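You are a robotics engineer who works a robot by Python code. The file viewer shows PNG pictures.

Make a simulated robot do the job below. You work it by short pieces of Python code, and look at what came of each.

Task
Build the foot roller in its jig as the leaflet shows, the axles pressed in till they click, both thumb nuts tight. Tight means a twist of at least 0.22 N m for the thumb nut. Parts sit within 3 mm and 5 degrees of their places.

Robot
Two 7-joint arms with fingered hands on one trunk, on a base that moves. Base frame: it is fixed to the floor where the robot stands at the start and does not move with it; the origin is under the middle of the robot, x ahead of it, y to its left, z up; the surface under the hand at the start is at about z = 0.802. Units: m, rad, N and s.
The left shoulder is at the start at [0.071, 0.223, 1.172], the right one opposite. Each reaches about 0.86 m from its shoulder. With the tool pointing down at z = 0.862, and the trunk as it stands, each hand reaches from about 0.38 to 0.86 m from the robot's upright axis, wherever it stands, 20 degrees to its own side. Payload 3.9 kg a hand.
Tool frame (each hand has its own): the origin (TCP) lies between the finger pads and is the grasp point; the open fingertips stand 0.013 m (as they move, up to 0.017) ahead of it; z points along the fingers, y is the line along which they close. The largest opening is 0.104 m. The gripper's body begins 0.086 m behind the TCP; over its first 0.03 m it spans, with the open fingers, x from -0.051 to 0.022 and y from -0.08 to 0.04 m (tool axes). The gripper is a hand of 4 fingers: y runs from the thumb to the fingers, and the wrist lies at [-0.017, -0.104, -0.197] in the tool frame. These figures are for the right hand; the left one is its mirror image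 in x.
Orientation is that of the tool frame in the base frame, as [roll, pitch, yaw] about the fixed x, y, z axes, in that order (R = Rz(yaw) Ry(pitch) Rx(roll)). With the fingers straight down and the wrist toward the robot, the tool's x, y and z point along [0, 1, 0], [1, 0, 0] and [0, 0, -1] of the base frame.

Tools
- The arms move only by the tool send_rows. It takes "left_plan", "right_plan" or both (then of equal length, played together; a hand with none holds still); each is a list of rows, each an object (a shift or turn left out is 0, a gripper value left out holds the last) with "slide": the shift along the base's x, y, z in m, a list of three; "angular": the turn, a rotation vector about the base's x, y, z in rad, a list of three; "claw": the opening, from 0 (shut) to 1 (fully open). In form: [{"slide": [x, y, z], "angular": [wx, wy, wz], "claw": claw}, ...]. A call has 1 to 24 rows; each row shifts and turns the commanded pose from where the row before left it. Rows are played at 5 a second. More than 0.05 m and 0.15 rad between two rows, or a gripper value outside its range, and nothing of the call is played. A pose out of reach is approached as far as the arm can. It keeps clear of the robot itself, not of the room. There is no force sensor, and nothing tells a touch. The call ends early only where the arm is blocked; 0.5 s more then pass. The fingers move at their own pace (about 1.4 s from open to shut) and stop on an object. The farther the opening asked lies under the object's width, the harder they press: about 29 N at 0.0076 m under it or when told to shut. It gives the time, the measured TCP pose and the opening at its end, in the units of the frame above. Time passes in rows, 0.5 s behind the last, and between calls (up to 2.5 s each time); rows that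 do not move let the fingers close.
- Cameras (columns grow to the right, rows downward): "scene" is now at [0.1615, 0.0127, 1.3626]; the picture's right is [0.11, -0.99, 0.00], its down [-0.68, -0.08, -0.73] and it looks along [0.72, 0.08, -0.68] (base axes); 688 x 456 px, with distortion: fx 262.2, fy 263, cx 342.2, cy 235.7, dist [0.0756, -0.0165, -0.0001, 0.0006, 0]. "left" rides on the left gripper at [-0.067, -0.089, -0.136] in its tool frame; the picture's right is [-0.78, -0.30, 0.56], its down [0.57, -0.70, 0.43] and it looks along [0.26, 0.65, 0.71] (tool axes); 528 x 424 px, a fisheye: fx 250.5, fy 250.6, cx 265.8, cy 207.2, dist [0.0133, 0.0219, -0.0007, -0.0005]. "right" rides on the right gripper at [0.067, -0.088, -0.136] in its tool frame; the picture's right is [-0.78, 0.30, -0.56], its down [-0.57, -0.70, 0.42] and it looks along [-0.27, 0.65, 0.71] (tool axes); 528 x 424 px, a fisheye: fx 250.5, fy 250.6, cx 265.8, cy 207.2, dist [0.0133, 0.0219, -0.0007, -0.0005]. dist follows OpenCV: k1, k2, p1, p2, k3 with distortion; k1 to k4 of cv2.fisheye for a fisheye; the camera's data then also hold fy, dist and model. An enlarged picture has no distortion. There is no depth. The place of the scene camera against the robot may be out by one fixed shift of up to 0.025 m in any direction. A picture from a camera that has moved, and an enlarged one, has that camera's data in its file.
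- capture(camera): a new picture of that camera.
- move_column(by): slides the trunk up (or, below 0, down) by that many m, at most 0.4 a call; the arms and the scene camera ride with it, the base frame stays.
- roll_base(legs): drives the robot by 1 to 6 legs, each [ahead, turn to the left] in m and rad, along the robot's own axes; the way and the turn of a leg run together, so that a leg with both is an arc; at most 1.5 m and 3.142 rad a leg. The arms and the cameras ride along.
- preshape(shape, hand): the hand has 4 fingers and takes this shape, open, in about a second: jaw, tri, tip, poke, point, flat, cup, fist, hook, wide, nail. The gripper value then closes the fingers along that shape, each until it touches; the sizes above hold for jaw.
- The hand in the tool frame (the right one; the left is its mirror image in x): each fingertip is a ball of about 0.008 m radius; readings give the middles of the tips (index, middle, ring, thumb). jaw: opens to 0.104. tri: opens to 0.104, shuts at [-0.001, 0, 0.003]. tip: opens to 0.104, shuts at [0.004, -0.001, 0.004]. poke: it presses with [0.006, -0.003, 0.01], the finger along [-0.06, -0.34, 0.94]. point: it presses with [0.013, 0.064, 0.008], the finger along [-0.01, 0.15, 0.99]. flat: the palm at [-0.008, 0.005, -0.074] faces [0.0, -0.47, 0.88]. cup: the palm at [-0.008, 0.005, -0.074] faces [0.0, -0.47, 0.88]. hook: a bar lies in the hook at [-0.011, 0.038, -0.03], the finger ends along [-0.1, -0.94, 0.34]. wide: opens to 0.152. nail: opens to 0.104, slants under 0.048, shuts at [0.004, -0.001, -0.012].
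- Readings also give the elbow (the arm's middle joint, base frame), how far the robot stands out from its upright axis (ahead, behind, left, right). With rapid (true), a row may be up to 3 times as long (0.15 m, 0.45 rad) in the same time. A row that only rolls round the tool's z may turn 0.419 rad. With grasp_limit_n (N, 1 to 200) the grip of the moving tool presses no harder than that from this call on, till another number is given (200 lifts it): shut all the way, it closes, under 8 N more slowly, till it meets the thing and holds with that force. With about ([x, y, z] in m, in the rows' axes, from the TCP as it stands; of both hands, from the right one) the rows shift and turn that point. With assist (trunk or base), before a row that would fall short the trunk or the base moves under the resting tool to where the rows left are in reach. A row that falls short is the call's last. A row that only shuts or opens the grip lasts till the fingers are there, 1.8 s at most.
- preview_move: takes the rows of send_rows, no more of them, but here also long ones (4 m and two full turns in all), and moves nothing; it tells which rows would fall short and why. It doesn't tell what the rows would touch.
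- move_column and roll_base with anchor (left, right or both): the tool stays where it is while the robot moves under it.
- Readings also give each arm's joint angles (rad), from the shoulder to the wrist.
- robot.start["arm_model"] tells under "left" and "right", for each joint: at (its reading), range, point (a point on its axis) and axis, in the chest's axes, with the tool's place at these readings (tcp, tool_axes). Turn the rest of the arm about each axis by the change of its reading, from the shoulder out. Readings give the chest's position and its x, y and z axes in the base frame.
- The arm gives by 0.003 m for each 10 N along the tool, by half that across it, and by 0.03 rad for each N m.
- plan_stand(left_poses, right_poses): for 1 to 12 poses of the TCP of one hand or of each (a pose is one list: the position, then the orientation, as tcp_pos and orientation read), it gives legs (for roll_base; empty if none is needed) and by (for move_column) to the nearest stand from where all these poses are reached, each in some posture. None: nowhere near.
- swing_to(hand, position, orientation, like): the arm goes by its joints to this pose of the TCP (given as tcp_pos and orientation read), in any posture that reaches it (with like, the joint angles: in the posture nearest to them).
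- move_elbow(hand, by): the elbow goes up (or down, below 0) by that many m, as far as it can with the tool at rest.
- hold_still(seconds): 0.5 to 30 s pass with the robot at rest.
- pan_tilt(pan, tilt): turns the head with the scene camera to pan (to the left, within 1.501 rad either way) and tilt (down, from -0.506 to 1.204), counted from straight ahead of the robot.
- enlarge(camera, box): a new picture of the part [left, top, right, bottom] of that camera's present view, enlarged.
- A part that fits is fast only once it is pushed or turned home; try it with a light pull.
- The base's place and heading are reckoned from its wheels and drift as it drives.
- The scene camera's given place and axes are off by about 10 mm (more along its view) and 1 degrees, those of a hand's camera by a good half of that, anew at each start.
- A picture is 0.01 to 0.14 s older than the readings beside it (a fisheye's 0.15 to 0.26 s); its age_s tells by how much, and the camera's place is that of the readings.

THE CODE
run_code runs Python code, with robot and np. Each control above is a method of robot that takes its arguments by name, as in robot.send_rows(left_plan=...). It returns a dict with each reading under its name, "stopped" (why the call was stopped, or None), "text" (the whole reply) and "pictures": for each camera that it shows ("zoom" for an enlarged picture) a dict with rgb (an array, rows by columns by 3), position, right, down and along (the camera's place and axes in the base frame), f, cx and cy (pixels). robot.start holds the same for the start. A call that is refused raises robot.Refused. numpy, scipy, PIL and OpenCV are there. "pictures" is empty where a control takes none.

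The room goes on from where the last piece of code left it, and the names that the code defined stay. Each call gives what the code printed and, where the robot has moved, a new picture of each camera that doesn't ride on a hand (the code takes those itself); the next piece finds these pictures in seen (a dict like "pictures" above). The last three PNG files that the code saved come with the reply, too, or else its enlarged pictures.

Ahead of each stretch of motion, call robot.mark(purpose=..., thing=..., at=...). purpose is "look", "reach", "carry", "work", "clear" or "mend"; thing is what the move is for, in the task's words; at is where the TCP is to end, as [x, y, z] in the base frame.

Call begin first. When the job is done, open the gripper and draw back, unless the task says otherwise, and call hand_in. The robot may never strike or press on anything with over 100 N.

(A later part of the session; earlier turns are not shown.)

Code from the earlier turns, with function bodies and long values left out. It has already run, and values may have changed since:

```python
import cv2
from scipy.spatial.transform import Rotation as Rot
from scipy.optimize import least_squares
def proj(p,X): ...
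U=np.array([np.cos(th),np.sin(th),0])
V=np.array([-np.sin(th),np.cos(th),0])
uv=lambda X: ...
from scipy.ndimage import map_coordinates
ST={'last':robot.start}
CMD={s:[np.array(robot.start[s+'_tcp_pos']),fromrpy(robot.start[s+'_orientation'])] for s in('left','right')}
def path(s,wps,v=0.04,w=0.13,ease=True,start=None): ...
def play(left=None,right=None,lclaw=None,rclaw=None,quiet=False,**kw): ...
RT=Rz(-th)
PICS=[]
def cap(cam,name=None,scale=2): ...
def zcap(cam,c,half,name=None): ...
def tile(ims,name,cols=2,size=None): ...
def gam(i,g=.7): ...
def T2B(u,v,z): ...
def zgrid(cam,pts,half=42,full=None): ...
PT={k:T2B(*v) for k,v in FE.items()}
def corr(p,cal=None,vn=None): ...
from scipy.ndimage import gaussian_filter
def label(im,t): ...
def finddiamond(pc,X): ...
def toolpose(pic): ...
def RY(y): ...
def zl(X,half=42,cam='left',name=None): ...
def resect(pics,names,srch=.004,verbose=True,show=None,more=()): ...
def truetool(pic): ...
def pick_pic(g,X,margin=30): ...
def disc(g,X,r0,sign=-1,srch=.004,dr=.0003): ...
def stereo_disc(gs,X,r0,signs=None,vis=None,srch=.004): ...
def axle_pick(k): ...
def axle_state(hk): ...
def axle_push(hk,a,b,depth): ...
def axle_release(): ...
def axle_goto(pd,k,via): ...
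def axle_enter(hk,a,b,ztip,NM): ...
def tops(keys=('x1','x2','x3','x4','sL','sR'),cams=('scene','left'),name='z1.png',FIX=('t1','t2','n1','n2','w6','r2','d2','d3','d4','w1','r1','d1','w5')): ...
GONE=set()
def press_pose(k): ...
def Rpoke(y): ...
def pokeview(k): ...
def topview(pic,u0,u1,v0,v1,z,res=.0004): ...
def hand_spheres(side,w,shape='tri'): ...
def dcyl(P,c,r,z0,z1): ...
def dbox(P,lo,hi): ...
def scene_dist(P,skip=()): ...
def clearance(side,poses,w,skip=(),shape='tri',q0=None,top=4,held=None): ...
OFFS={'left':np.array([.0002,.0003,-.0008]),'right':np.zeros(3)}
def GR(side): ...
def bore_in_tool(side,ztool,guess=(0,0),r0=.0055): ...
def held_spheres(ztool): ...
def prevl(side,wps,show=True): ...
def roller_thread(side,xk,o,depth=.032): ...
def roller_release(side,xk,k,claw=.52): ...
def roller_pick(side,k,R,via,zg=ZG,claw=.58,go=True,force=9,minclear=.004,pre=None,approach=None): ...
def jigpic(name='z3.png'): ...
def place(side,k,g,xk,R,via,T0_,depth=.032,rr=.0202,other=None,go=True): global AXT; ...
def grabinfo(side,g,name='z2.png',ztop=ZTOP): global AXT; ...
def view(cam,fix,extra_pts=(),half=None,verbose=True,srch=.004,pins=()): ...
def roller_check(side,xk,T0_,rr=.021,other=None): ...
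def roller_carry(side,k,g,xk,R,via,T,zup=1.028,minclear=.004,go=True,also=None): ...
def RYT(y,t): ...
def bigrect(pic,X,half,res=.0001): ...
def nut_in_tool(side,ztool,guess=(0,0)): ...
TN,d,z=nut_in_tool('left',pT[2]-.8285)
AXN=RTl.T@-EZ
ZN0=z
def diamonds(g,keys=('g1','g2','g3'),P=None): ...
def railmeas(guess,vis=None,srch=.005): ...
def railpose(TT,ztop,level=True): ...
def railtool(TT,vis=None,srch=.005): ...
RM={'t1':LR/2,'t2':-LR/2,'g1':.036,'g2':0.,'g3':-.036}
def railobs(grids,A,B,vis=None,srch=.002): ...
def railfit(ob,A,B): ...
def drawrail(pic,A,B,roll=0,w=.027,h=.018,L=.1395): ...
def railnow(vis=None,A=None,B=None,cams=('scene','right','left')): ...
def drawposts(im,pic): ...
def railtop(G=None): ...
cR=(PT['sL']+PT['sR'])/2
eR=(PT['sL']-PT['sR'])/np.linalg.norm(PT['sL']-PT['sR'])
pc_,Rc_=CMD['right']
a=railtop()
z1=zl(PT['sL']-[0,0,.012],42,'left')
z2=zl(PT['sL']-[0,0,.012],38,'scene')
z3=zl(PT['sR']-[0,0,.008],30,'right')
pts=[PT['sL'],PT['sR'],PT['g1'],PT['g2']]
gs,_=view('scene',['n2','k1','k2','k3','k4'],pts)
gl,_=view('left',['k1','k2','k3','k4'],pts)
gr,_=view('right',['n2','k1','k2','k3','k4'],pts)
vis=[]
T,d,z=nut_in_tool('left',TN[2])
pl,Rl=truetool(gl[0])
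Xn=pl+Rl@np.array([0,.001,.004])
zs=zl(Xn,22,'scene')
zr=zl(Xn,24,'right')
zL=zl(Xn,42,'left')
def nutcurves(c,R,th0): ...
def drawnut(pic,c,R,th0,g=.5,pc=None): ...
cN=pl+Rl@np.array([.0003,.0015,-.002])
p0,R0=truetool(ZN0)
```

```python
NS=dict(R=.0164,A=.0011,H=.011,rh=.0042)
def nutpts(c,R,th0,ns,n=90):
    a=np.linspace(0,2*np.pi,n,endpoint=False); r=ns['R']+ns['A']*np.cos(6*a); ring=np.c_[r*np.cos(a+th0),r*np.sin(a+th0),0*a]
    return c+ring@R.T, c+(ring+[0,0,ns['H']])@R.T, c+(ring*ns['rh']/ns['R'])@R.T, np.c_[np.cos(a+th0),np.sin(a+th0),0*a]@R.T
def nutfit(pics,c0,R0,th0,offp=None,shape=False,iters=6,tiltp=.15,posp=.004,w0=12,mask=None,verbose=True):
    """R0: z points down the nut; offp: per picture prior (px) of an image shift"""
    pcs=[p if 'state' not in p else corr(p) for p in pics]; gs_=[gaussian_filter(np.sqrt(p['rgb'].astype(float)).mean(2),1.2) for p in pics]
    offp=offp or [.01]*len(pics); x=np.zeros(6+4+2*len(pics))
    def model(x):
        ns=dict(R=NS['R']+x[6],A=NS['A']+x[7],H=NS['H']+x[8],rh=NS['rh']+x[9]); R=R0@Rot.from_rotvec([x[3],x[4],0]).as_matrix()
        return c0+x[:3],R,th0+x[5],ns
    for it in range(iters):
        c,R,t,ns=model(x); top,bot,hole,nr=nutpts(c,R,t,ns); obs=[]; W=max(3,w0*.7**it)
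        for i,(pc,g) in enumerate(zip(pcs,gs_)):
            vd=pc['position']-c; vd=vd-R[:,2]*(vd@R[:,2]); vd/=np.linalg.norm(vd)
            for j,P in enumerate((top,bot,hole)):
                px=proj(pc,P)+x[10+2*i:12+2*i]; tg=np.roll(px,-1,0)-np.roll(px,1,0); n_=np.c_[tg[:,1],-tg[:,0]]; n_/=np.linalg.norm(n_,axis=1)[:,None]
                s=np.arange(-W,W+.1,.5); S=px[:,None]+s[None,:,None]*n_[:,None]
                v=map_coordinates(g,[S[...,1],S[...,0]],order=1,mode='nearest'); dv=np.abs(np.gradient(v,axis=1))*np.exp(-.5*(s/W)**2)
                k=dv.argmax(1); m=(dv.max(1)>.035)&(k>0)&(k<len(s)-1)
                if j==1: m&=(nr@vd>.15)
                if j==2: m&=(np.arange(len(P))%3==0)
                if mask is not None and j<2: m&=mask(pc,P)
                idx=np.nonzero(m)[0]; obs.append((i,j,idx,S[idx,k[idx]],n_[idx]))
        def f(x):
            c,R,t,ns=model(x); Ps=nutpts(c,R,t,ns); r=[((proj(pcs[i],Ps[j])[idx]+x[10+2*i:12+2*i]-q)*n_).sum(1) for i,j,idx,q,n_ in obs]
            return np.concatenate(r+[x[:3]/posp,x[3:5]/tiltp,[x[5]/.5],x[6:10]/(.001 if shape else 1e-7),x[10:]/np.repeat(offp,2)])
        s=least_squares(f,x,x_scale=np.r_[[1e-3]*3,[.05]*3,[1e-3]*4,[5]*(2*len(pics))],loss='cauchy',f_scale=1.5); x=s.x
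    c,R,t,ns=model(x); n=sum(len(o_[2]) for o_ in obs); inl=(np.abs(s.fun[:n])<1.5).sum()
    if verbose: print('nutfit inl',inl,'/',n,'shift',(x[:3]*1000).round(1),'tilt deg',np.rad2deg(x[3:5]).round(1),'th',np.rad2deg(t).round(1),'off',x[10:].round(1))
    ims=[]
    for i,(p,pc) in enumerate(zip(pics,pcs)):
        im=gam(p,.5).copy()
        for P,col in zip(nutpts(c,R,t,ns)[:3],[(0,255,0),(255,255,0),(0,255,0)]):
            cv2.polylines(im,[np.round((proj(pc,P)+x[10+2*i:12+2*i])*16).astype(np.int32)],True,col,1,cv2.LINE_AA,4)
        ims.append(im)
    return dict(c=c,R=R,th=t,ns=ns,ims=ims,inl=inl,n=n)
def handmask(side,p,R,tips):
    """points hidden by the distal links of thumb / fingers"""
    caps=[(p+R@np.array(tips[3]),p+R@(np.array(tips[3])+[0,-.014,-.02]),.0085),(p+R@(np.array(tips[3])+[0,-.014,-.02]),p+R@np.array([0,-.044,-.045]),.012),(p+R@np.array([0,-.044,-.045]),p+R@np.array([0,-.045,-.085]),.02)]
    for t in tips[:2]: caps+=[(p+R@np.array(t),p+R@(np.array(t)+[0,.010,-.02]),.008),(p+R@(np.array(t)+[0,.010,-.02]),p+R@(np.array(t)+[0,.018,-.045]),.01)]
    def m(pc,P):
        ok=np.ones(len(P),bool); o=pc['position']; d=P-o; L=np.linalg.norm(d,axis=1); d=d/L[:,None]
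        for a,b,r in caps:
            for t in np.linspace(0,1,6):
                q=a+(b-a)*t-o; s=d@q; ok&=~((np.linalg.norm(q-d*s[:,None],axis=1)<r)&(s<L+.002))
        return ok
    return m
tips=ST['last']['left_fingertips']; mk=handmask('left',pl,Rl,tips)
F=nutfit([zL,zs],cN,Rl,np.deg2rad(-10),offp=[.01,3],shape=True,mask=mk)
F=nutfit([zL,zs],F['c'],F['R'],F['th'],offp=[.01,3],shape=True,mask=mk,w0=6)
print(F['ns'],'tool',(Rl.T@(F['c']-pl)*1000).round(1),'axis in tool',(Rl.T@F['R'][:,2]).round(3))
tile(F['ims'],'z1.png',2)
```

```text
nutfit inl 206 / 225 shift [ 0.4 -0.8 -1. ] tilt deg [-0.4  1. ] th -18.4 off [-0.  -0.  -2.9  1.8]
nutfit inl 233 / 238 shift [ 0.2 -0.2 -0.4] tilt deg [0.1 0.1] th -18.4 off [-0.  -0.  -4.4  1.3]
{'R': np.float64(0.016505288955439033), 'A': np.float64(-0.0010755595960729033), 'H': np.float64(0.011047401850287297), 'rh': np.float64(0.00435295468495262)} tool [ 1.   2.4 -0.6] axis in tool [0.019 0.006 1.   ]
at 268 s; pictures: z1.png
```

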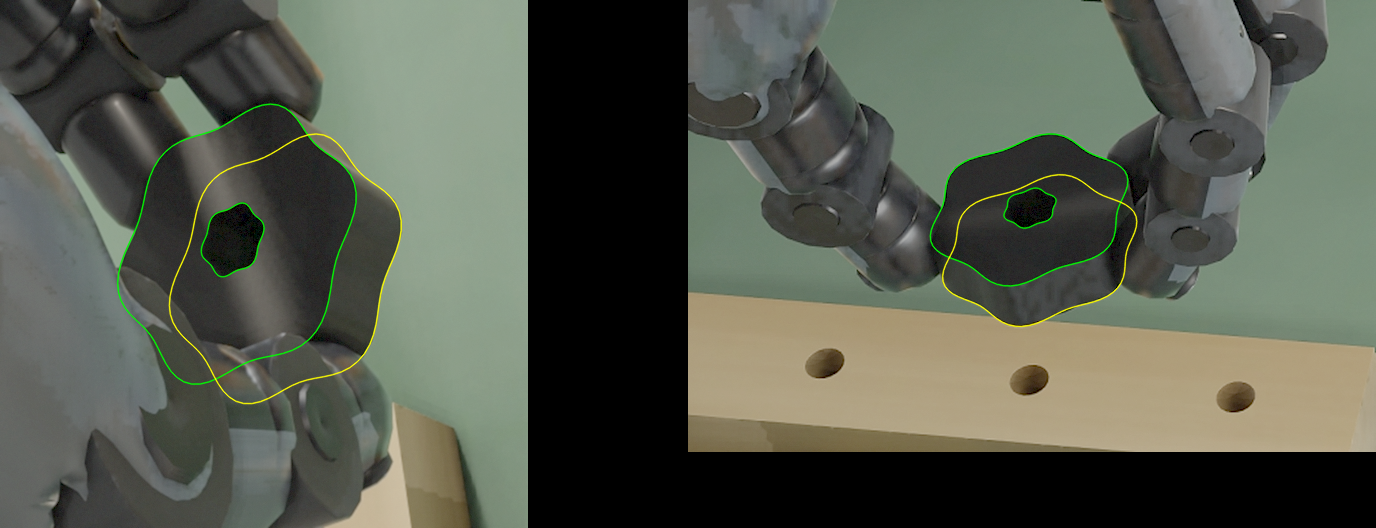

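```python
NS.update(R=.01642,A=.00107,H=.011,rh=.00433)
PT['sL']=PT['sL']+RT.T@np.array([.0002,.0001,-.0008]); PT['sR']=PT['sR']+np.array([0,0,-.0008])
TN=np.array([.0006,.0019,-.0013])
Rn=RY(-26); pn=np.r_[PT['n2'][:2],.827]-Rn@np.array([0,.0005,0])-OFFS['right']
wr=[(T2B(.475,.24,1.022),RY(-8)),(T2B(.49,.115,.985),RY(-20)),(T2B(.49,.078,.91),Rn),(pn+[0,0,.035],Rn)]
RL0=RY(-60); hL=PT['sL']+[0,0,.022+.018]-RL0@TN-OFFS['left']
wl=[(T2B(.505,.575,1.02),RY(-70)),(hL+V*.02+U*.008+[0,0,.003],RL0),(hL,RL0)]
pr=path('right',wr,v=.04); pl_=path('left',wl,v=.025); print(len(pr),len(pl_),uv(hL))
clearance('right',pr,0.07,skip=('n2',),top=4); clearance('left',pl_,0.027,top=3,held=(np.array([[0,0,.004]]),np.array([.018])))
if 'every row' in prevl('right',wr) and 'every row' in prevl('left',wl):
    robot.mark(purpose='reach',thing='second thumb nut (right hand); first thumb nut to the left stud (left hand)',at=pn.tolist())
    ST['last']=robot.preshape(shape='tri',hand='right')
    pl_=[CMD['left']]*2+pl_
    r=play(left=[tuple(x) for x in pl_],right=pr+[pr[-1]],rclaw=0.46)
b=cap('right'); c=cap('left'); tile([gam(b),gam(c)],'z2.png',2)
print(r['left_opening'])
```

```text
10 8 [0.4615 0.4757 1.0253]
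  clear: top 26mm (cam,row 9), sR 33mm (tip,row 2), mat 40mm (tip,row 9), x4 50mm (tip,row 1)
  clear: sL 17mm (held,row 7), top 29mm (held,row 7), x1 50mm (tip,row 7)
every row is in reach
every row is in reach
left p [0.6079 0.272  1.0241] d [ 1.8  3.8 -1.2] dR [-5.  9.  4.] open 0.0255 q [0.735, 0.948, -0.588, 2.506, 1.197, -1.398, 0.426]
right p [ 0.4832 -0.1123  0.863 ] d [0.5 2.1 0.8] dR [ 0. -1.  1.] open 0.047 q [0.515, 1.894, -0.899, 2.18, -2.241, 0.827, -1.737]
t 271.5 stopped None chest [0.2159, 0.4046, 1.17]
0.0255
at 272 s; pictures: scene, z2.png
```

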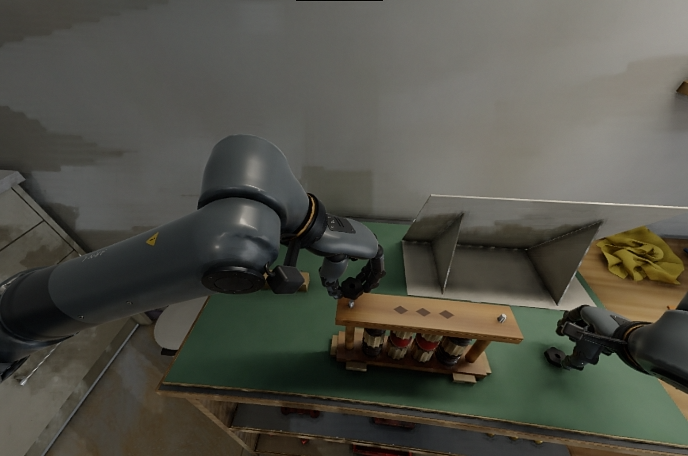

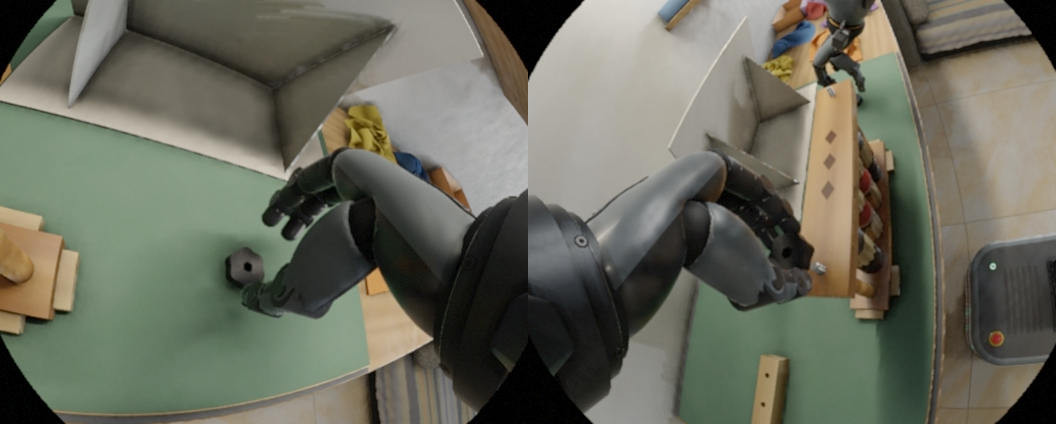

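```python
def studobs(g,keys=('sL','sR'),vis=None):
    out=[]
    for k in keys:
        d=disc(g,PT[k],.003,-1,srch=.003,dr=.0002)
        if d and vis is not None: vis.append(label(cv2.resize(d['vis'],(160,160)),f"{d['pic']['cam'][0]} {k} {d['r']*1000:.1f} {d['score']:.2f}"))
        if d and d['score']>.7 and .0027<d['r']<.0032: out.append((d['pic'],k,d['px'],.4))
    return out
def gobs(g):
    out=[]
    for k in('g1','g2','g3'):
        p_=pick_pic(g,PT[k],50); d=finddiamond(corr(p_),PT[k]) if p_ is not None else None
        if d and 17800<d[1]<21000: out.append((p_,k,d[0],.6))
    return out
def view2(cam,fix,studs=('sL','sR'),extra=(),vis=None,verbose=True):
    g=zgrid(cam,[PT[k] for k in list(studs)+list(fix)+['g1','g2','g3']]+list(extra),half=38 if cam=='scene' else 42)
    for p in PICS[-len(g)-1:]: p.setdefault('stand',1)
    resect(g,fix,verbose=False,more=gobs(g)); ob=resect(g,fix,verbose=verbose,srch=.002,more=gobs(g)+studobs(g,studs,vis))
    return g,ob
vis=[]
gs,_=view2('scene',[],vis=vis); gl,_=view2('left',['k1'],vis=vis)
pl,Rl=truetool(gl[0]); print('left true-cmd',((pl-CMD['left'][0])*1000).round(1),(Rot.from_matrix(Rl@CMD['left'][1].T).as_rotvec()*1000).round(1))
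Xn=pl+Rl@TN; zL=zl(Xn+[0,0,-.012],46,'left'); zs=zl(Xn+[0,0,-.015],24,'scene')
mk=handmask('left',pl,Rl,ST['last']['left_fingertips'])
F=nutfit([zL,zs],Xn,Rl,np.deg2rad(11.6),offp=[.01,1],mask=mk)
F=nutfit([zL,zs],F['c'],F['R'],F['th'],offp=[.01,1],mask=mk,w0=6)
print('tool',(Rl.T@(F['c']-pl)*1000).round(1),'axis in table',(RT@F['R'][:,2]).round(3))
bot=F['c']+F['R'][:,2]*.018; print('hub bottom - stud',((uv(bot)-uv(PT['sL']))*1000).round(1))
tile(F['ims'],'z1.png',2); tile(vis,'z2.png',4)
```

```text
scene resect ['g1', 'g2', 'g3', 'sR'] [-0.5  0.1  0.9  0.4 -1.4  1.8] res px 0.27
left resect ['k1', 'g1', 'g2', 'g3', 'sR'] [-0.9 -2.1  1.2 -3.6  1.3  0.8] res px 0.82
left true-cmd [ 0.4  0.8 -1.2] [-1.6  8.8  3.4]
nutfit inl 254 / 256 shift [ 0.1 -0.1 -0.1] tilt deg [-0.5  1.2] th 11.5 off [-0.  -0.  -2.2  2.4]
nutfit inl 252 / 256 shift [-0.  0.  0.] tilt deg [ 0. -0.] th 11.6 off [-0.  -0.  -2.2  2.4]
tool [ 0.6  2.  -1.3] axis in table [ 0.016 -0.002 -1.   ]
hub bottom - stud [ 0.8 -0.1 22.1]
at 272 s; pictures: z1.png, z2.png
```

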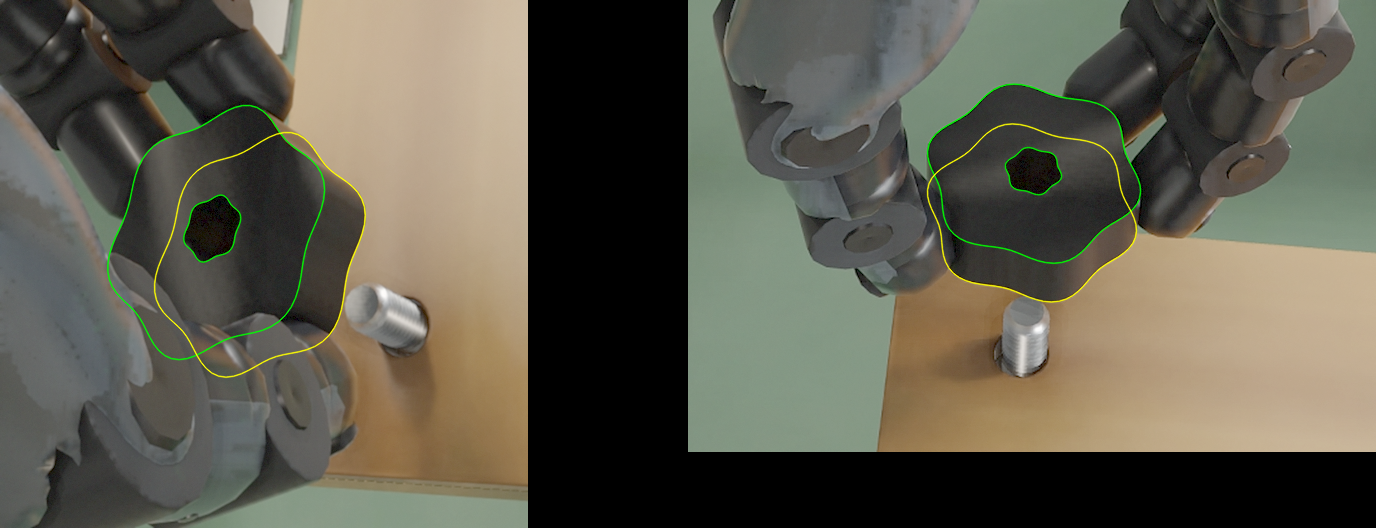

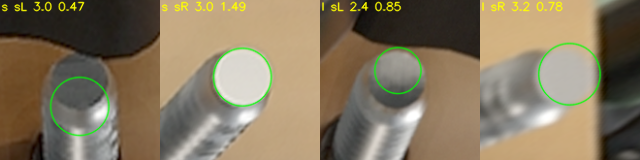

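```python
pc_,Rc_=CMD['left']
NC={'left':Rc_.T@(F['c']-pc_)}; NA={'left':Rc_.T@F['R'][:,2]}   # nut top centre and axis in the commanded tool frame
def nutpose(side,key,yaw,ztop,NCs=None,NAs=None):
    c=NC[side] if NCs is None else NCs; a=NA[side] if NAs is None else NAs
    ax=np.cross(a,[0,0,1.]); Q=Rot.from_rotvec(ax).as_matrix()    # in tool: a -> z
    R=RY(yaw)@Q; return np.r_[PT[key][:2],ztop]-R@c,R
ZS=PT['sL'][2]; print(ZS)
robot.mark(purpose='carry',thing='first thumb nut',at=nutpose('left','sL',-60,ZS+.015)[0].tolist())
ps=[nutpose('left','sL',-60,ZS+.018+d) for d in(.016,.008,.003,0,-.002,-.003,-.003)]
r=play(left=ps)
def nutlook(side,key,zguess,thg=None,held=True,show='z1.png',scene=True,verbose=False):
    gs,_=view2('scene',[],studs=[k for k in('sL','sR') if k!=key and k not in GONE],verbose=verbose) if scene else (None,None)
    gl,_=view2(side,[],studs=[k for k in('sL','sR') if k!=key and k not in GONE],verbose=verbose)
    pl,Rl=truetool(gl[0]); Xn=np.r_[PT[key][:2],zguess]
    pics=[zl(Xn+[0,0,-.008],46,side)]+([zl(Xn+[0,0,-.008],24,'scene')] if scene else [])
    mk=handmask(side,pl,Rl,ST['last'][side+'_fingertips']); R0=RY(0); off=[.01,2][:len(pics)]
    cands=[thg] if thg is not None else np.deg2rad([0,15,30,45])
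    Fs=[nutfit(pics,Xn,R0,t,offp=off,mask=mk,verbose=False,iters=4,w0=16) for t in cands]; F=max(Fs,key=lambda f:f['inl'])
    F=nutfit(pics,F['c'],F['R'],F['th'],offp=off,mask=mk,w0=6,iters=3,verbose=False)
    e=F['R']@np.array([np.cos(F['th']),np.sin(F['th']),0]); e=RT@e; F['lobe']=np.rad2deg(np.arctan2(e[1],e[0]))%60
    pc_,Rc_=CMD[side]; F['tool']=Rl.T@(F['c']-pl); F['cmd']=Rc_.T@(F['c']-pc_); F['pl'],F['Rl']=pl,Rl
    print(f"nut top z {F['c'][2]:.4f} off-axis",((uv(F['c'])-uv(PT[key]))[:2]*1000).round(1),'axis',(RT@F['R'][:,2])[:2].round(3),f"lobe {F['lobe']:.1f}",'in tool',(F['tool']*1000).round(1),'true-cmd',(RT@(pl-pc_)*1000).round(1),(RT@Rot.from_matrix(Rl@Rc_.T).as_rotvec()*1000).round(0),'inl',F['inl'],F['n'])
    if show: tile(F['ims'],show,2)
    return F
F1=nutlook('left','sL',ZS+.015)
```

```text
0.9852
left p [0.607  0.2714 0.9992] d [ 1.3  2.9 -1. ] dR [-1.  1.  1.] open 0.0261 q [0.695, 0.948, -0.644, 2.498, 1.134, -1.365, 0.407]
t 273.1 stopped None chest [0.216, 0.4043, 1.1699]
nut top z 1.0006 off-axis [ 1.3 -0.8] axis [-0.026  0.012] lobe 19.9 in tool [ 0.4  2.4 -1.5] true-cmd [ 1.4  0.6 -1.1] [-1.  1.  2.] inl 234 249
at 273 s; pictures: scene, z1.png
```

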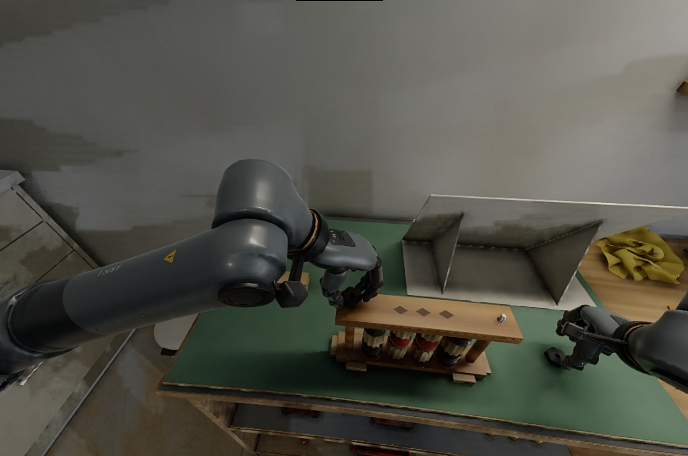

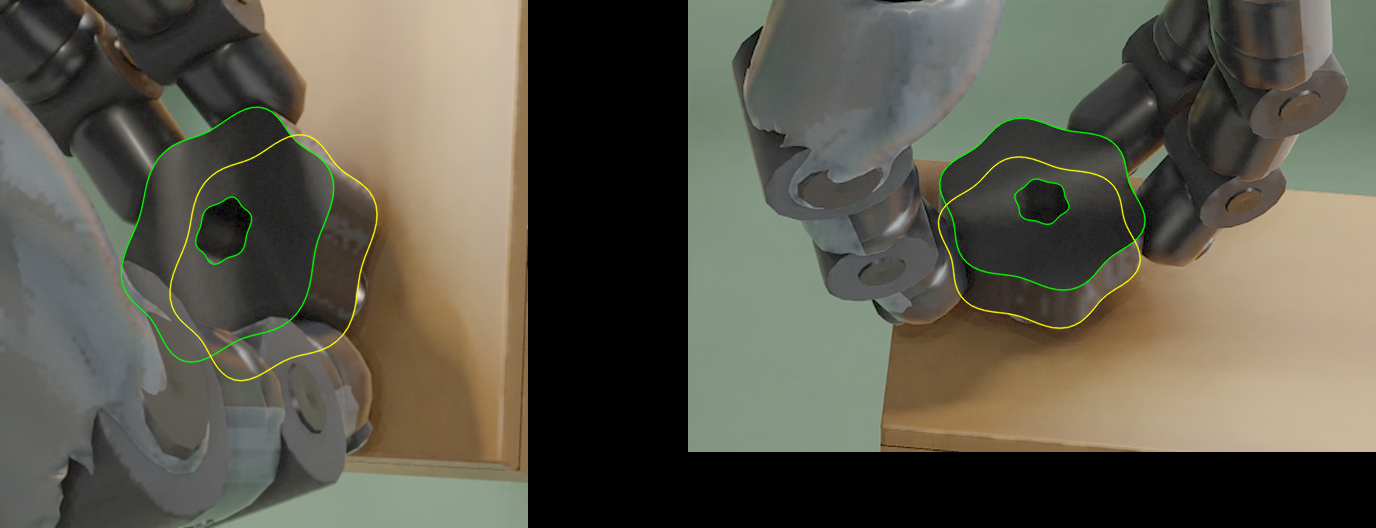

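```python
SA={'sL':PT['sL'][:2]+(RT.T@np.array([-.0006,.0004,0]))[:2],'sR':PT['sR'][:2].copy()}
def nutpose(side,key,yaw,ztop,NCs=None,NAs=None):
    c=NC[side] if NCs is None else NCs; a=NA[side] if NAs is None else NAs
    Q=Rot.from_rotvec(np.cross(a,[0,0,1.])).as_matrix()
    R=RY(yaw)@Q; return np.r_[SA[key],ztop]-R@c,R
NA['left']=np.array([.008,.002,1.]); NA['left']/=np.linalg.norm(NA['left'])
z0=ZS+.018-.0038
ys=np.linspace(-60,-240,23)[1:]
ps=[nutpose('left','sL',-60,z0)]+[nutpose('left','sL',y,z0+(y+60)/360*.00125) for y in ys]
clearance('left',ps,0.03,skip=('sL',),top=4)
robot.mark(purpose='work',thing='first thumb nut',at=ps[-1][0].tolist())
if 'every row' in prevl('left',ps):
    r=play(left=ps+[ps[-1]])
def nut_tool(side,guess,th0=None,show='z1.png'):
    """nut pose in the tool frame from the hand camera alone"""
    f=cap(side); p,R=toolpose(f); z=zl(p+R@(guess+[0,0,.008]),46,side); pc=corr(z,vn={}); p,R=toolpose(z)
    mk=handmask(side,p,R,ST['last'][side+'_fingertips'])
    Fs=[nutfit([pc],p+R@guess,R,t,mask=mk,verbose=False,iters=4,w0=16,tiltp=.05) for t in (np.deg2rad([0,15,30,45]) if th0 is None else [th0])]; F=max(Fs,key=lambda f:f['inl'])
    F=nutfit([pc],F['c'],F['R'],F['th'],mask=mk,w0=6,iters=3,verbose=False,tiltp=.05)
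    e=R.T@F['R']@np.array([np.cos(F['th']),np.sin(F['th']),0]); F['tht']=np.rad2deg(np.arctan2(e[1],e[0]))%60; F['tool']=R.T@(F['c']-p); F['ax']=R.T@F['R'][:,2]
    print('in tool',(F['tool']*1000).round(1),'axis',F['ax'][:2].round(3),f"lobe in tool {F['tht']:.1f}",'inl',F['inl'],F['n'],'open',ST['last'][side+'_opening'])
    if show: tile([F['ims'][0],gam(f)],show,2)
    return F
F2=nut_tool('left',F1['tool']); print(r['left_fingertips'])
```

```text
clear: top 13mm (tip,row 22), x1 26mm (tip,row 7), x2 55mm (tip,row 7), x3 96mm (tip,row 7)
every row is in reach
left p [0.6098 0.2699 0.9982] d [ 1.9  3.  -0.6] dR [ 2. -3.  5.] open 0.0256 q [1.861, 0.618, -1.543, 1.871, 2.183, -1.868, -2.608]
t 278.2 stopped None chest [0.215, 0.4045, 1.1729]
in tool [ 0.6  1.9 -1.8] axis [ 0.028 -0.003] lobe in tool 12.7 inl 109 116 open 0.0256
[[-0.0087, 0.0212, 0.0043], [0.0116, 0.0211, 0.004], [0.0302, -0.0044, -0.0645], [0.001, -0.0226, 0.0035]]
at 278 s; pictures: scene, z1.png
```

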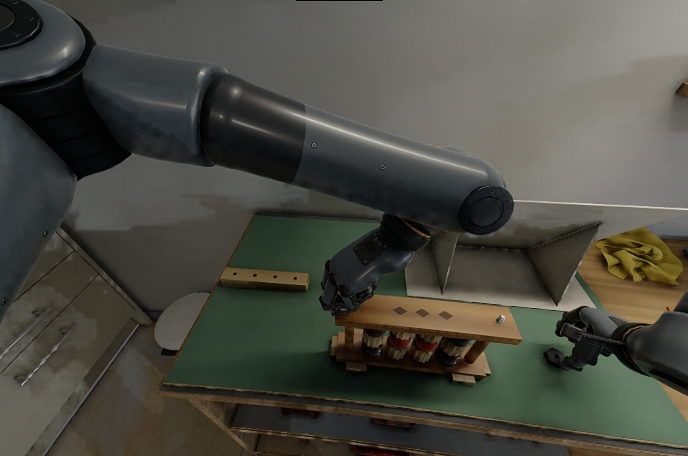

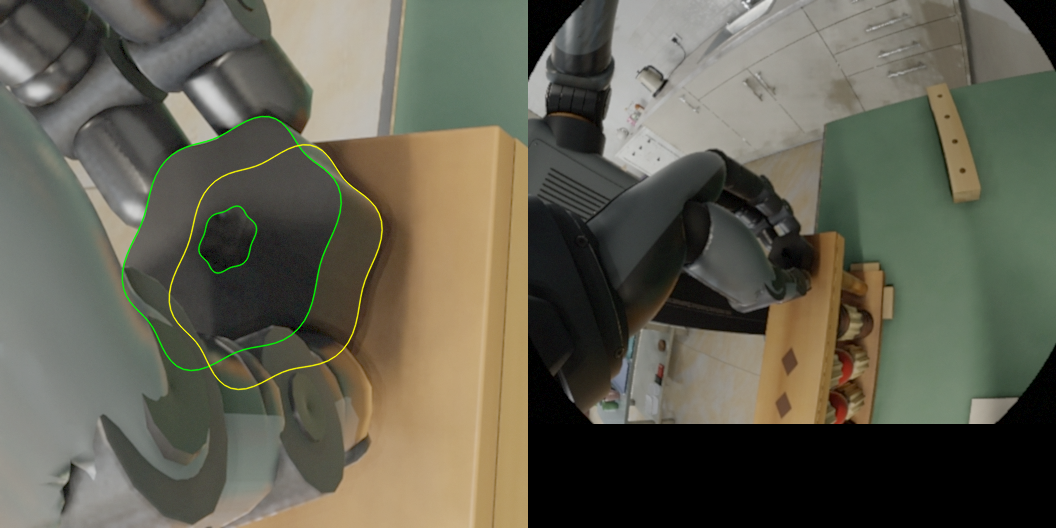

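```python
def lview(side,fix,verbose=True):
    g,ob=view2(side,fix,studs=[],verbose=verbose); pl,Rl=truetool(g[0]); pc_,Rc_=CMD[side]
    print('true-cmd',(RT@(pl-pc_)*1000).round(1),(RT@Rot.from_matrix(Rl@Rc_.T).as_rotvec()*1000).round(0)); return pl,Rl,g
pl,Rl,g=lview('left',['k1','k2','k3','k4']); X=pl+Rl@F2['tool']; print('nut',((uv(X)-uv(PT['sL']))*1000).round(1))
box=proj(corr(cap('left')),X+[0,0,-.012]); za=zcap('left',box,46)
pc_,Rc_=CMD['left']
r=play(left=[(pc_+[0,0,.0015],Rc_),(pc_+[0,0,.003],Rc_),(pc_+[0,0,.003],Rc_)])
zb=zcap('left',box,46)
F3=nut_tool('left',F2['tool'],show=None)
pl,Rl,g=lview('left',['k1','k2','k3','k4']); X=pl+Rl@F3['tool']; print('nut',((uv(X)-uv(PT['sL']))*1000).round(1))
df=np.clip(128+3*(zb['rgb'].astype(int)-za['rgb']),0,255).astype(np.uint8)
tile([gam(za),gam(zb),df],'z1.png',3)
```

```text
left resect ['k1', 'k2', 'k3', 'k4', 'g1'] [ 1.7  3.9 -1.3 -1.2 -1.2 -5.9] res px 0.49
true-cmd [ 1.1 -1.5 -1.2] [ 4. -6. 13.]
nut [ 0.6 -0.3 14.2]
left p [0.61   0.2685 1.002 ] d [2.1 1.6 0.2] dR [ 2. -3.  1.] open 0.0262 q [1.862, 0.621, -1.538, 1.873, 2.185, -1.874, -2.611]
t 279.1 stopped None chest [0.2147, 0.4043, 1.1729]
in tool [ 0.6  1.9 -1.8] axis [ 0.027 -0.003] lobe in tool 12.6 inl 106 111 open 0.0262
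left resect ['k1', 'k2', 'k3', 'k4', 'g1'] [  0.7   3.   -1.7  -5.6  -2.2 -11.8] res px 0.53
true-cmd [ 1.5 -1.3 -1.1] [ 5. -8. 12.]
nut [ 1.  -0.1 17.3]
at 279 s; pictures: scene, z1.png
```

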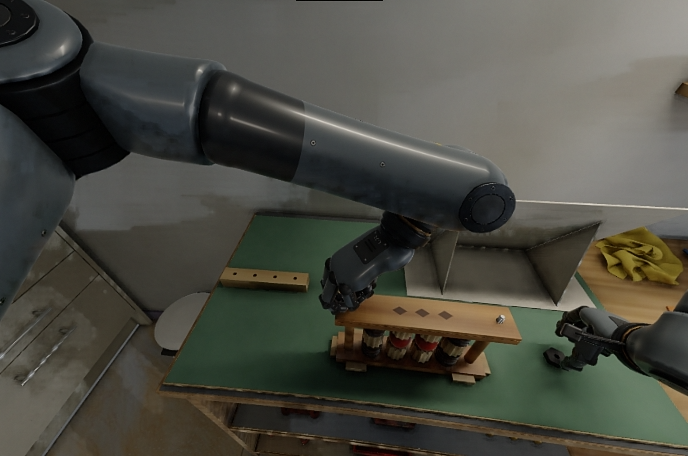

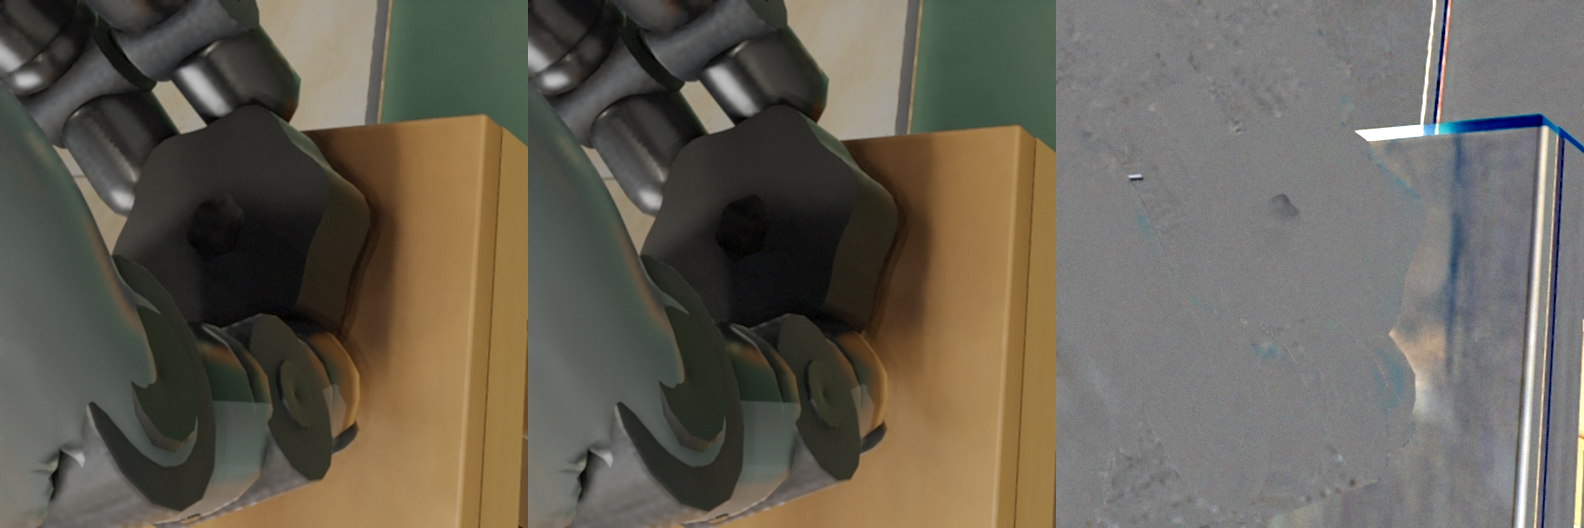

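```python
SA['sL']=SA['sL']+(RT.T@np.array([-.0004,.0001,0]))[:2]
zc=z0-.0006+.003
ys=np.linspace(-240,-60,14)[1:]; zs_=np.linspace(zc,z0-.0015,14)[1:]
ps=[nutpose('left','sL',y,z) for y,z in zip(ys,zs_)]
robot.mark(purpose='work',thing='first thumb nut',at=ps[-1][0].tolist())
r=play(left=ps+[ps[-1]],rapid=True); zc=zs_[-1]; print('cmd top',zc)
F1=nutlook('left','sL',zc)
```

```text
left p [0.6061 0.2716 0.9973] d [ 1.2  2.3 -0.6] dR [-8. 12. -2.] open 0.0264 q [2.73, 0.817, -2.519, 2.468, 2.393, 0.075, 0.042]
t 282.4 stopped None chest [0.2171, 0.4045, 1.1721]
cmd top 0.9978999999999999
nut top z 0.9971 off-axis [-0.4  0.4] axis [-0.005  0.   ] lobe 5.5 in tool [ 2.3  2.9 -0.6] true-cmd [-1.2  0.7 -1.3] [-8.  8.  2.] inl 229 237
at 282 s; pictures: scene, z1.png
```

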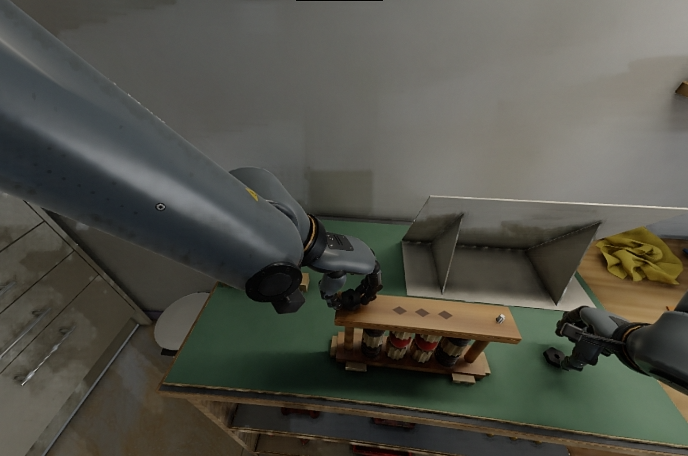

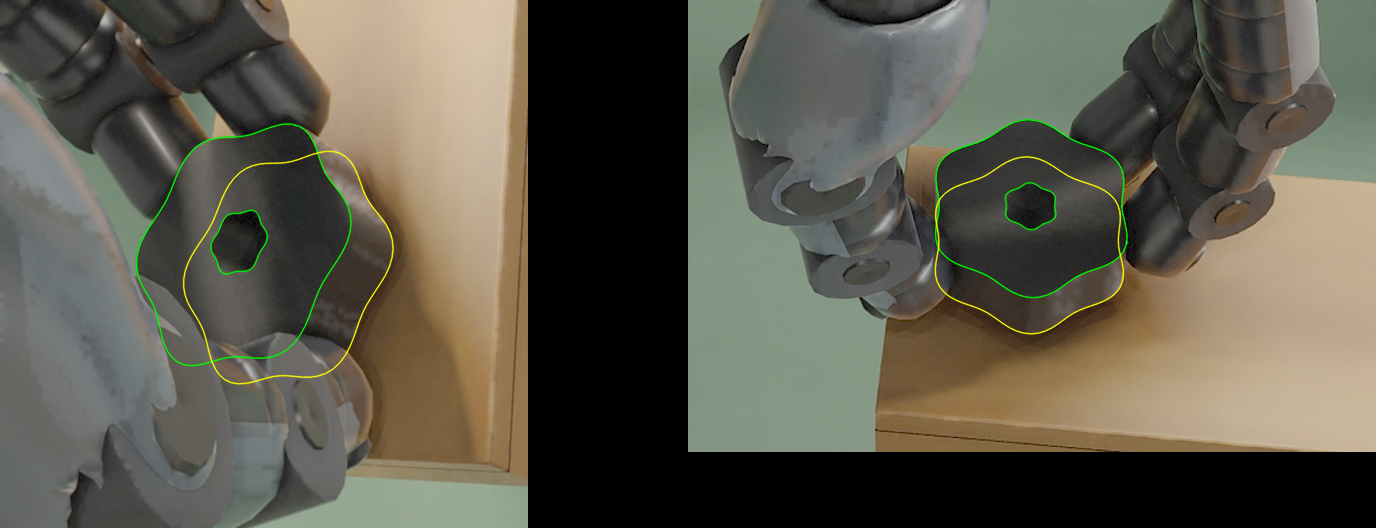

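```python
print(r['text'][:2500])
m=robot.start['arm_model']['left']
for k,v in m.items(): print(k,v)
z1=zl(T2B(.44,.46,.83),34,'scene'); z2=zl(T2B(.44,.26,.83),34,'scene')
tile([gam(z1),gam(z2)],'z1.png',2)
```

```text
clock: 282.4
left_tcp_pos: [0.6061, 0.2716, 0.9973]
left_orientation: [3.137, 0.021, 0.138]
left_opening: 0.0264
left_shape: tri
left_fingertips: [[-0.0089, 0.0206, 0.0038], [0.0113, 0.0221, 0.0039], [0.0302, -0.0044, -0.0645], [0.0014, -0.0206, 0.0024]]
left_joint angles: [2.73, 0.817, -2.519, 2.468, 2.393, 0.075, 0.042]
left_elbow: [0.5073, 0.5717, 1.4674]
right_tcp_pos: [0.4833, -0.1119, 0.8629]
right_orientation: [-3.141, 0.001, 0.734]
right_opening: 0.047
right_shape: tri
right_fingertips: [[0.0108, 0.0324, 0.0032], [-0.0113, 0.0318, 0.0037], [-0.0293, -0.0069, -0.0541], [-0.0003, -0.0328, 0.0029]]
right_joint angles: [0.513, 1.888, -0.901, 2.178, -2.25, 0.827, -1.731]
right_elbow: [0.1216, -0.1005, 1.2549]
left joints allow a turn about the tool's z of: [3.665, -0.349]
trunk travel left (down, up): [-0.625, 0.315]
robot x, y, heading: [0.2159, 0.4047, -0.391]
stands out: [0.504, 0.24, 0.338, 0.574]
chest position: [0.2171, 0.4045, 1.1721]
chest axes: [[0.9248, -0.3805, -0.0007], [0.3805, 0.9248, -0.0006], [0.0009, 0.0003, 1.0]]
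head pan, tilt: [0.112, 0.754]
at [0.04224, 1.02014, 0.41905, 2.33141, 1.06762, -1.70135, 0.46147]
range [[-1.15192, 2.96706], [-0.40143, 2.56563], [-2.56563, 2.56563], [0.03491, 2.51327], [-2.86234, 2.86234], [-2.00713, 2.00713], [-3.00197, 3.00197]]
point [[0.0698, 0.1534, 0.0001], [0.0707, 0.223, 0.0001], [0.0735, 0.2969, -0.0452], [0.1068, 0.4753, -0.1395], [0.1948, 0.4497, -0.0733], [0.3629, 0.4026, 0.091], [0.396, 0.4025, 0.047]]
axis [[0.0, -0.9553, -0.2956], [0.9991, -0.0125, 0.0406], [-0.0319, -0.8521, 0.5225], [0.4321, -0.4831, -0.7615], [-0.6309, 0.4414, -0.6381], [-0.3561, -0.8954, -0.2672], [-0.6013, 0.0007, 0.799]]
slides [False, False, False, False, False, False, False]
tcp [0.4672, 0.3856, -0.1056]
tool_axes [[0.0005, 1.0, -0.0005], [1.0, -0.0005, -0.0006], [-0.0006, -0.0005, -1.0]]
at 282 s; pictures: z1.png
```

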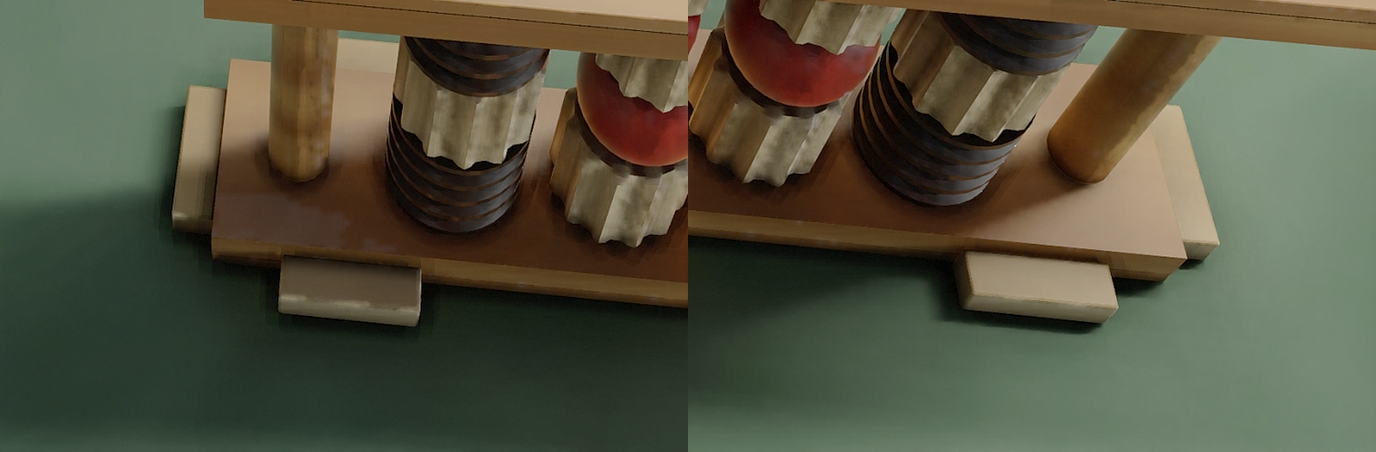

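```python
pc_,Rc_=CMD['left']
box=proj(corr(cap('left')),F1['c']+[0,0,-.012]); za=zcap('left',box,46)
r=play(left=[(pc_-[0,0,.001],Rc_),(pc_-[0,0,.002],Rc_),(pc_-[0,0,.002],Rc_)])
zb=zcap('left',box,46)
F2=nutlook('left','sL',F1['c'][2]-.001,thg=None,show=None)
df=np.clip(128+3*(zb['rgb'].astype(int)-za['rgb']),0,255).astype(np.uint8)
tile([gam(za),gam(zb),df],'z1.png',3)
```

```text
left p [0.6061 0.2713 0.9968] d [1.2 2.  0.9] dR [-2.  7. -6.] open 0.026 q [2.726, 0.812, -2.519, 2.464, 2.391, 0.073, 0.037]
t 283.3 stopped None chest [0.2145, 0.4039, 1.1725]
nut top z 0.9962 off-axis [ 0.  -0.1] axis [-0.003 -0.002] lobe 5.4 in tool [ 2.3  2.5 -0.6] true-cmd [-0.6 -0.  -0.3] [-3.  4. -4.] inl 233 238
at 283 s; pictures: scene, z1.png
```

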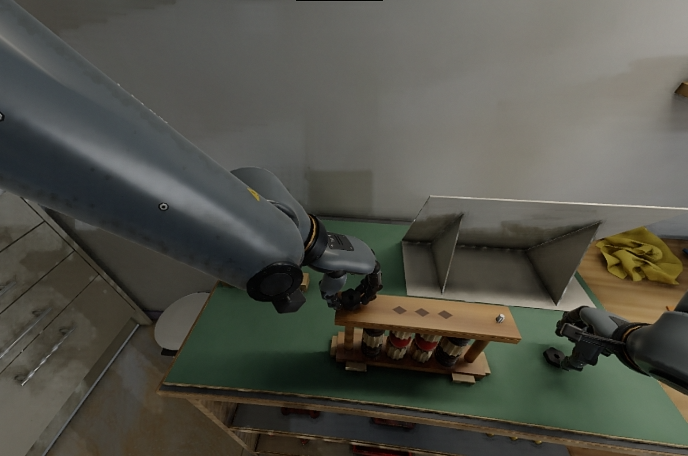

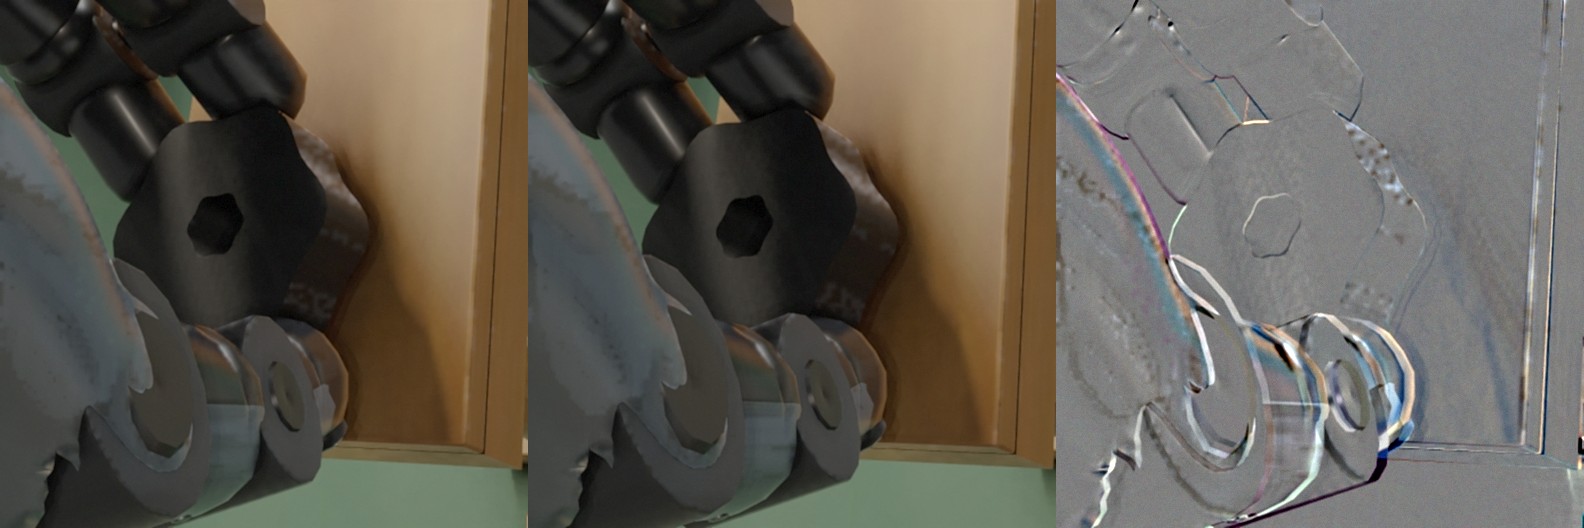

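```python
TNs={'left':F2['tool'].copy()}; AXs={'left':F2['Rl'].T@F2['R'][:,2]}; print(TNs,AXs)
OY={'left':{-60:np.array([-.0005,.0001,-.0012]),-240:np.array([.0012,-.0013,-.0012])}}
def offy(side,yaw):
    ks=sorted(OY[side]); return RT.T@np.array([np.interp(yaw,ks,[OY[side][k][i] for k in ks]) for i in range(3)])
def npose(side,key,yaw,ztop,T=None,ax=None):
    T=TNs[side] if T is None else T; ax=AXs[side] if ax is None else ax
    R=RY(yaw)@Rot.from_rotvec(np.cross(ax,[0,0,1.])).as_matrix()
    return np.r_[PT[key][:2],ztop]-R@T-offy(side,yaw),R
def ease_y(y0,y1,step):
    n=int(np.ceil(abs(y1-y0)/step))+1; w=np.ones(n); w[0]=w[-1]=.5
    return y0+(y1-y0)*np.cumsum(w)/w.sum()
ZT=.9962
q=npose('left','sL',-60,ZT-.0012); print(((q[0]-CMD['left'][0])*1000).round(1),(Rot.from_matrix(q[1]@CMD['left'][1].T).as_rotvec()*1000).round(0))
ps=[npose('left','sL',y,ZT-.0012+(y+60)/360*.00125) for y in ease_y(-60,-240,7.9)]; print(len(ps))
robot.mark(purpose='work',thing='first thumb nut',at=ps[-1][0].tolist())
if 'every row' in prevl('left',ps):
    r=play(left=ps); print(r['left_elbow'])
F3=nut_tool('left',F2['tool'])
pl,Rl,g=lview('left',['k1','k2','k3','k4']); X=pl+Rl@F3['tool']; print('nut',((uv(X)-uv(PT['sL']))*1000).round(1),X[2])
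```

```text
{'left': array([ 0.0023,  0.0025, -0.0006])} {'left': array([0.0095, 0.0019, 1.    ])}
[-0.1 -0.  -0.3] [-0.  1.  0.]
24
every row is in reach
left p [0.6095 0.2708 0.9958] d [0.6 3.9 0.8] dR [ 5. -1.  1.] open 0.0252 q [1.857, 0.614, -1.545, 1.871, 2.176, -1.868, -2.609]
t 288.5 stopped None chest [0.2148, 0.4042, 1.1726]
[0.6482, 0.4971, 1.2919]
in tool [ 1.4  1.6 -1.4] axis [0.02  0.001] lobe in tool 14.8 inl 100 106 open 0.0252
left resect ['k1', 'k2', 'k3', 'k4', 'g1'] [  1.2   2.8  -0.9  -4.9  -2.  -12. ] res px 0.54
true-cmd [ 0.5 -1.   0.3] [ 6. -7. 12.]
nut [ 0.6 -0.1 11.4] 0.996570229005892
at 288 s; pictures: scene, z1.png
```

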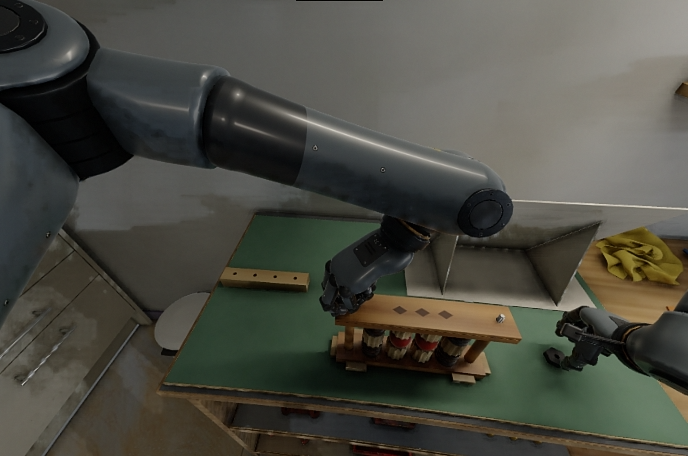

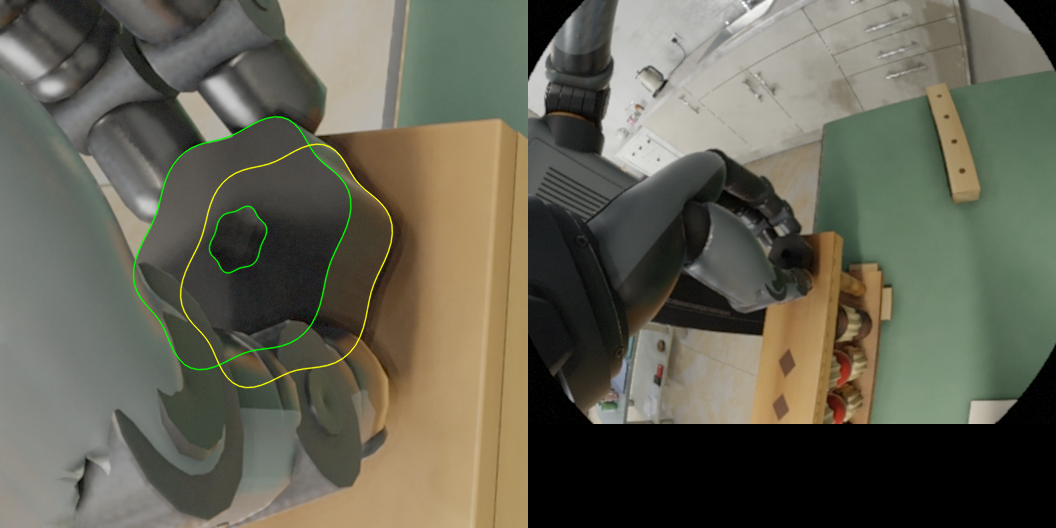

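```python
TNs['left']=np.array([.0008,.0014,-.0015]); AXs['left']=np.array([0,0,1.])
def back(side,key,y0,y1,zt,step=15,co=.53,cend=.44):
    p0=npose(side,key,y0,zt)
    r=play(**{side:[tuple(CMD[side])],side[0]+'claw':co},quiet=True)
    ys=ease_y(y0,y1,step); ps=[npose(side,key,y,zt) for y in ys]
    cl=[co]*(len(ps)-1)+[cend]
    r=play(**{side:ps,side[0]+'claw':cl},rapid=True); print(r[side+'_elbow']); return r
robot.mark(purpose='work',thing='first thumb nut',at=npose('left','sL',-60,ZT)[0].tolist())
r=back('left','sL',-240,-60,ZT-.0006)
F4=nutlook('left','sL',ZT-.0006)
```

```text
left p [0.6077 0.2715 0.9943] d [ 1.3  3.1 -1. ] dR [1. 8. 5.] open 0.0474 q [2.742, 0.787, -2.531, 2.468, 2.37, 0.094, 0.077]
t 293.2 stopped None chest [0.2169, 0.4051, 1.1722]
[0.5028, 0.5639, 1.4687]
nut top z 0.9955 off-axis [ 0.1 -0.1] axis [-0.001 -0.   ] lobe 15.0 in tool [ 1.8  0.8 -0.4] true-cmd [-1.  -1.  -0.2] [-4. 10.  7.] inl 267 272
at 293 s; pictures: scene, z1.png
```

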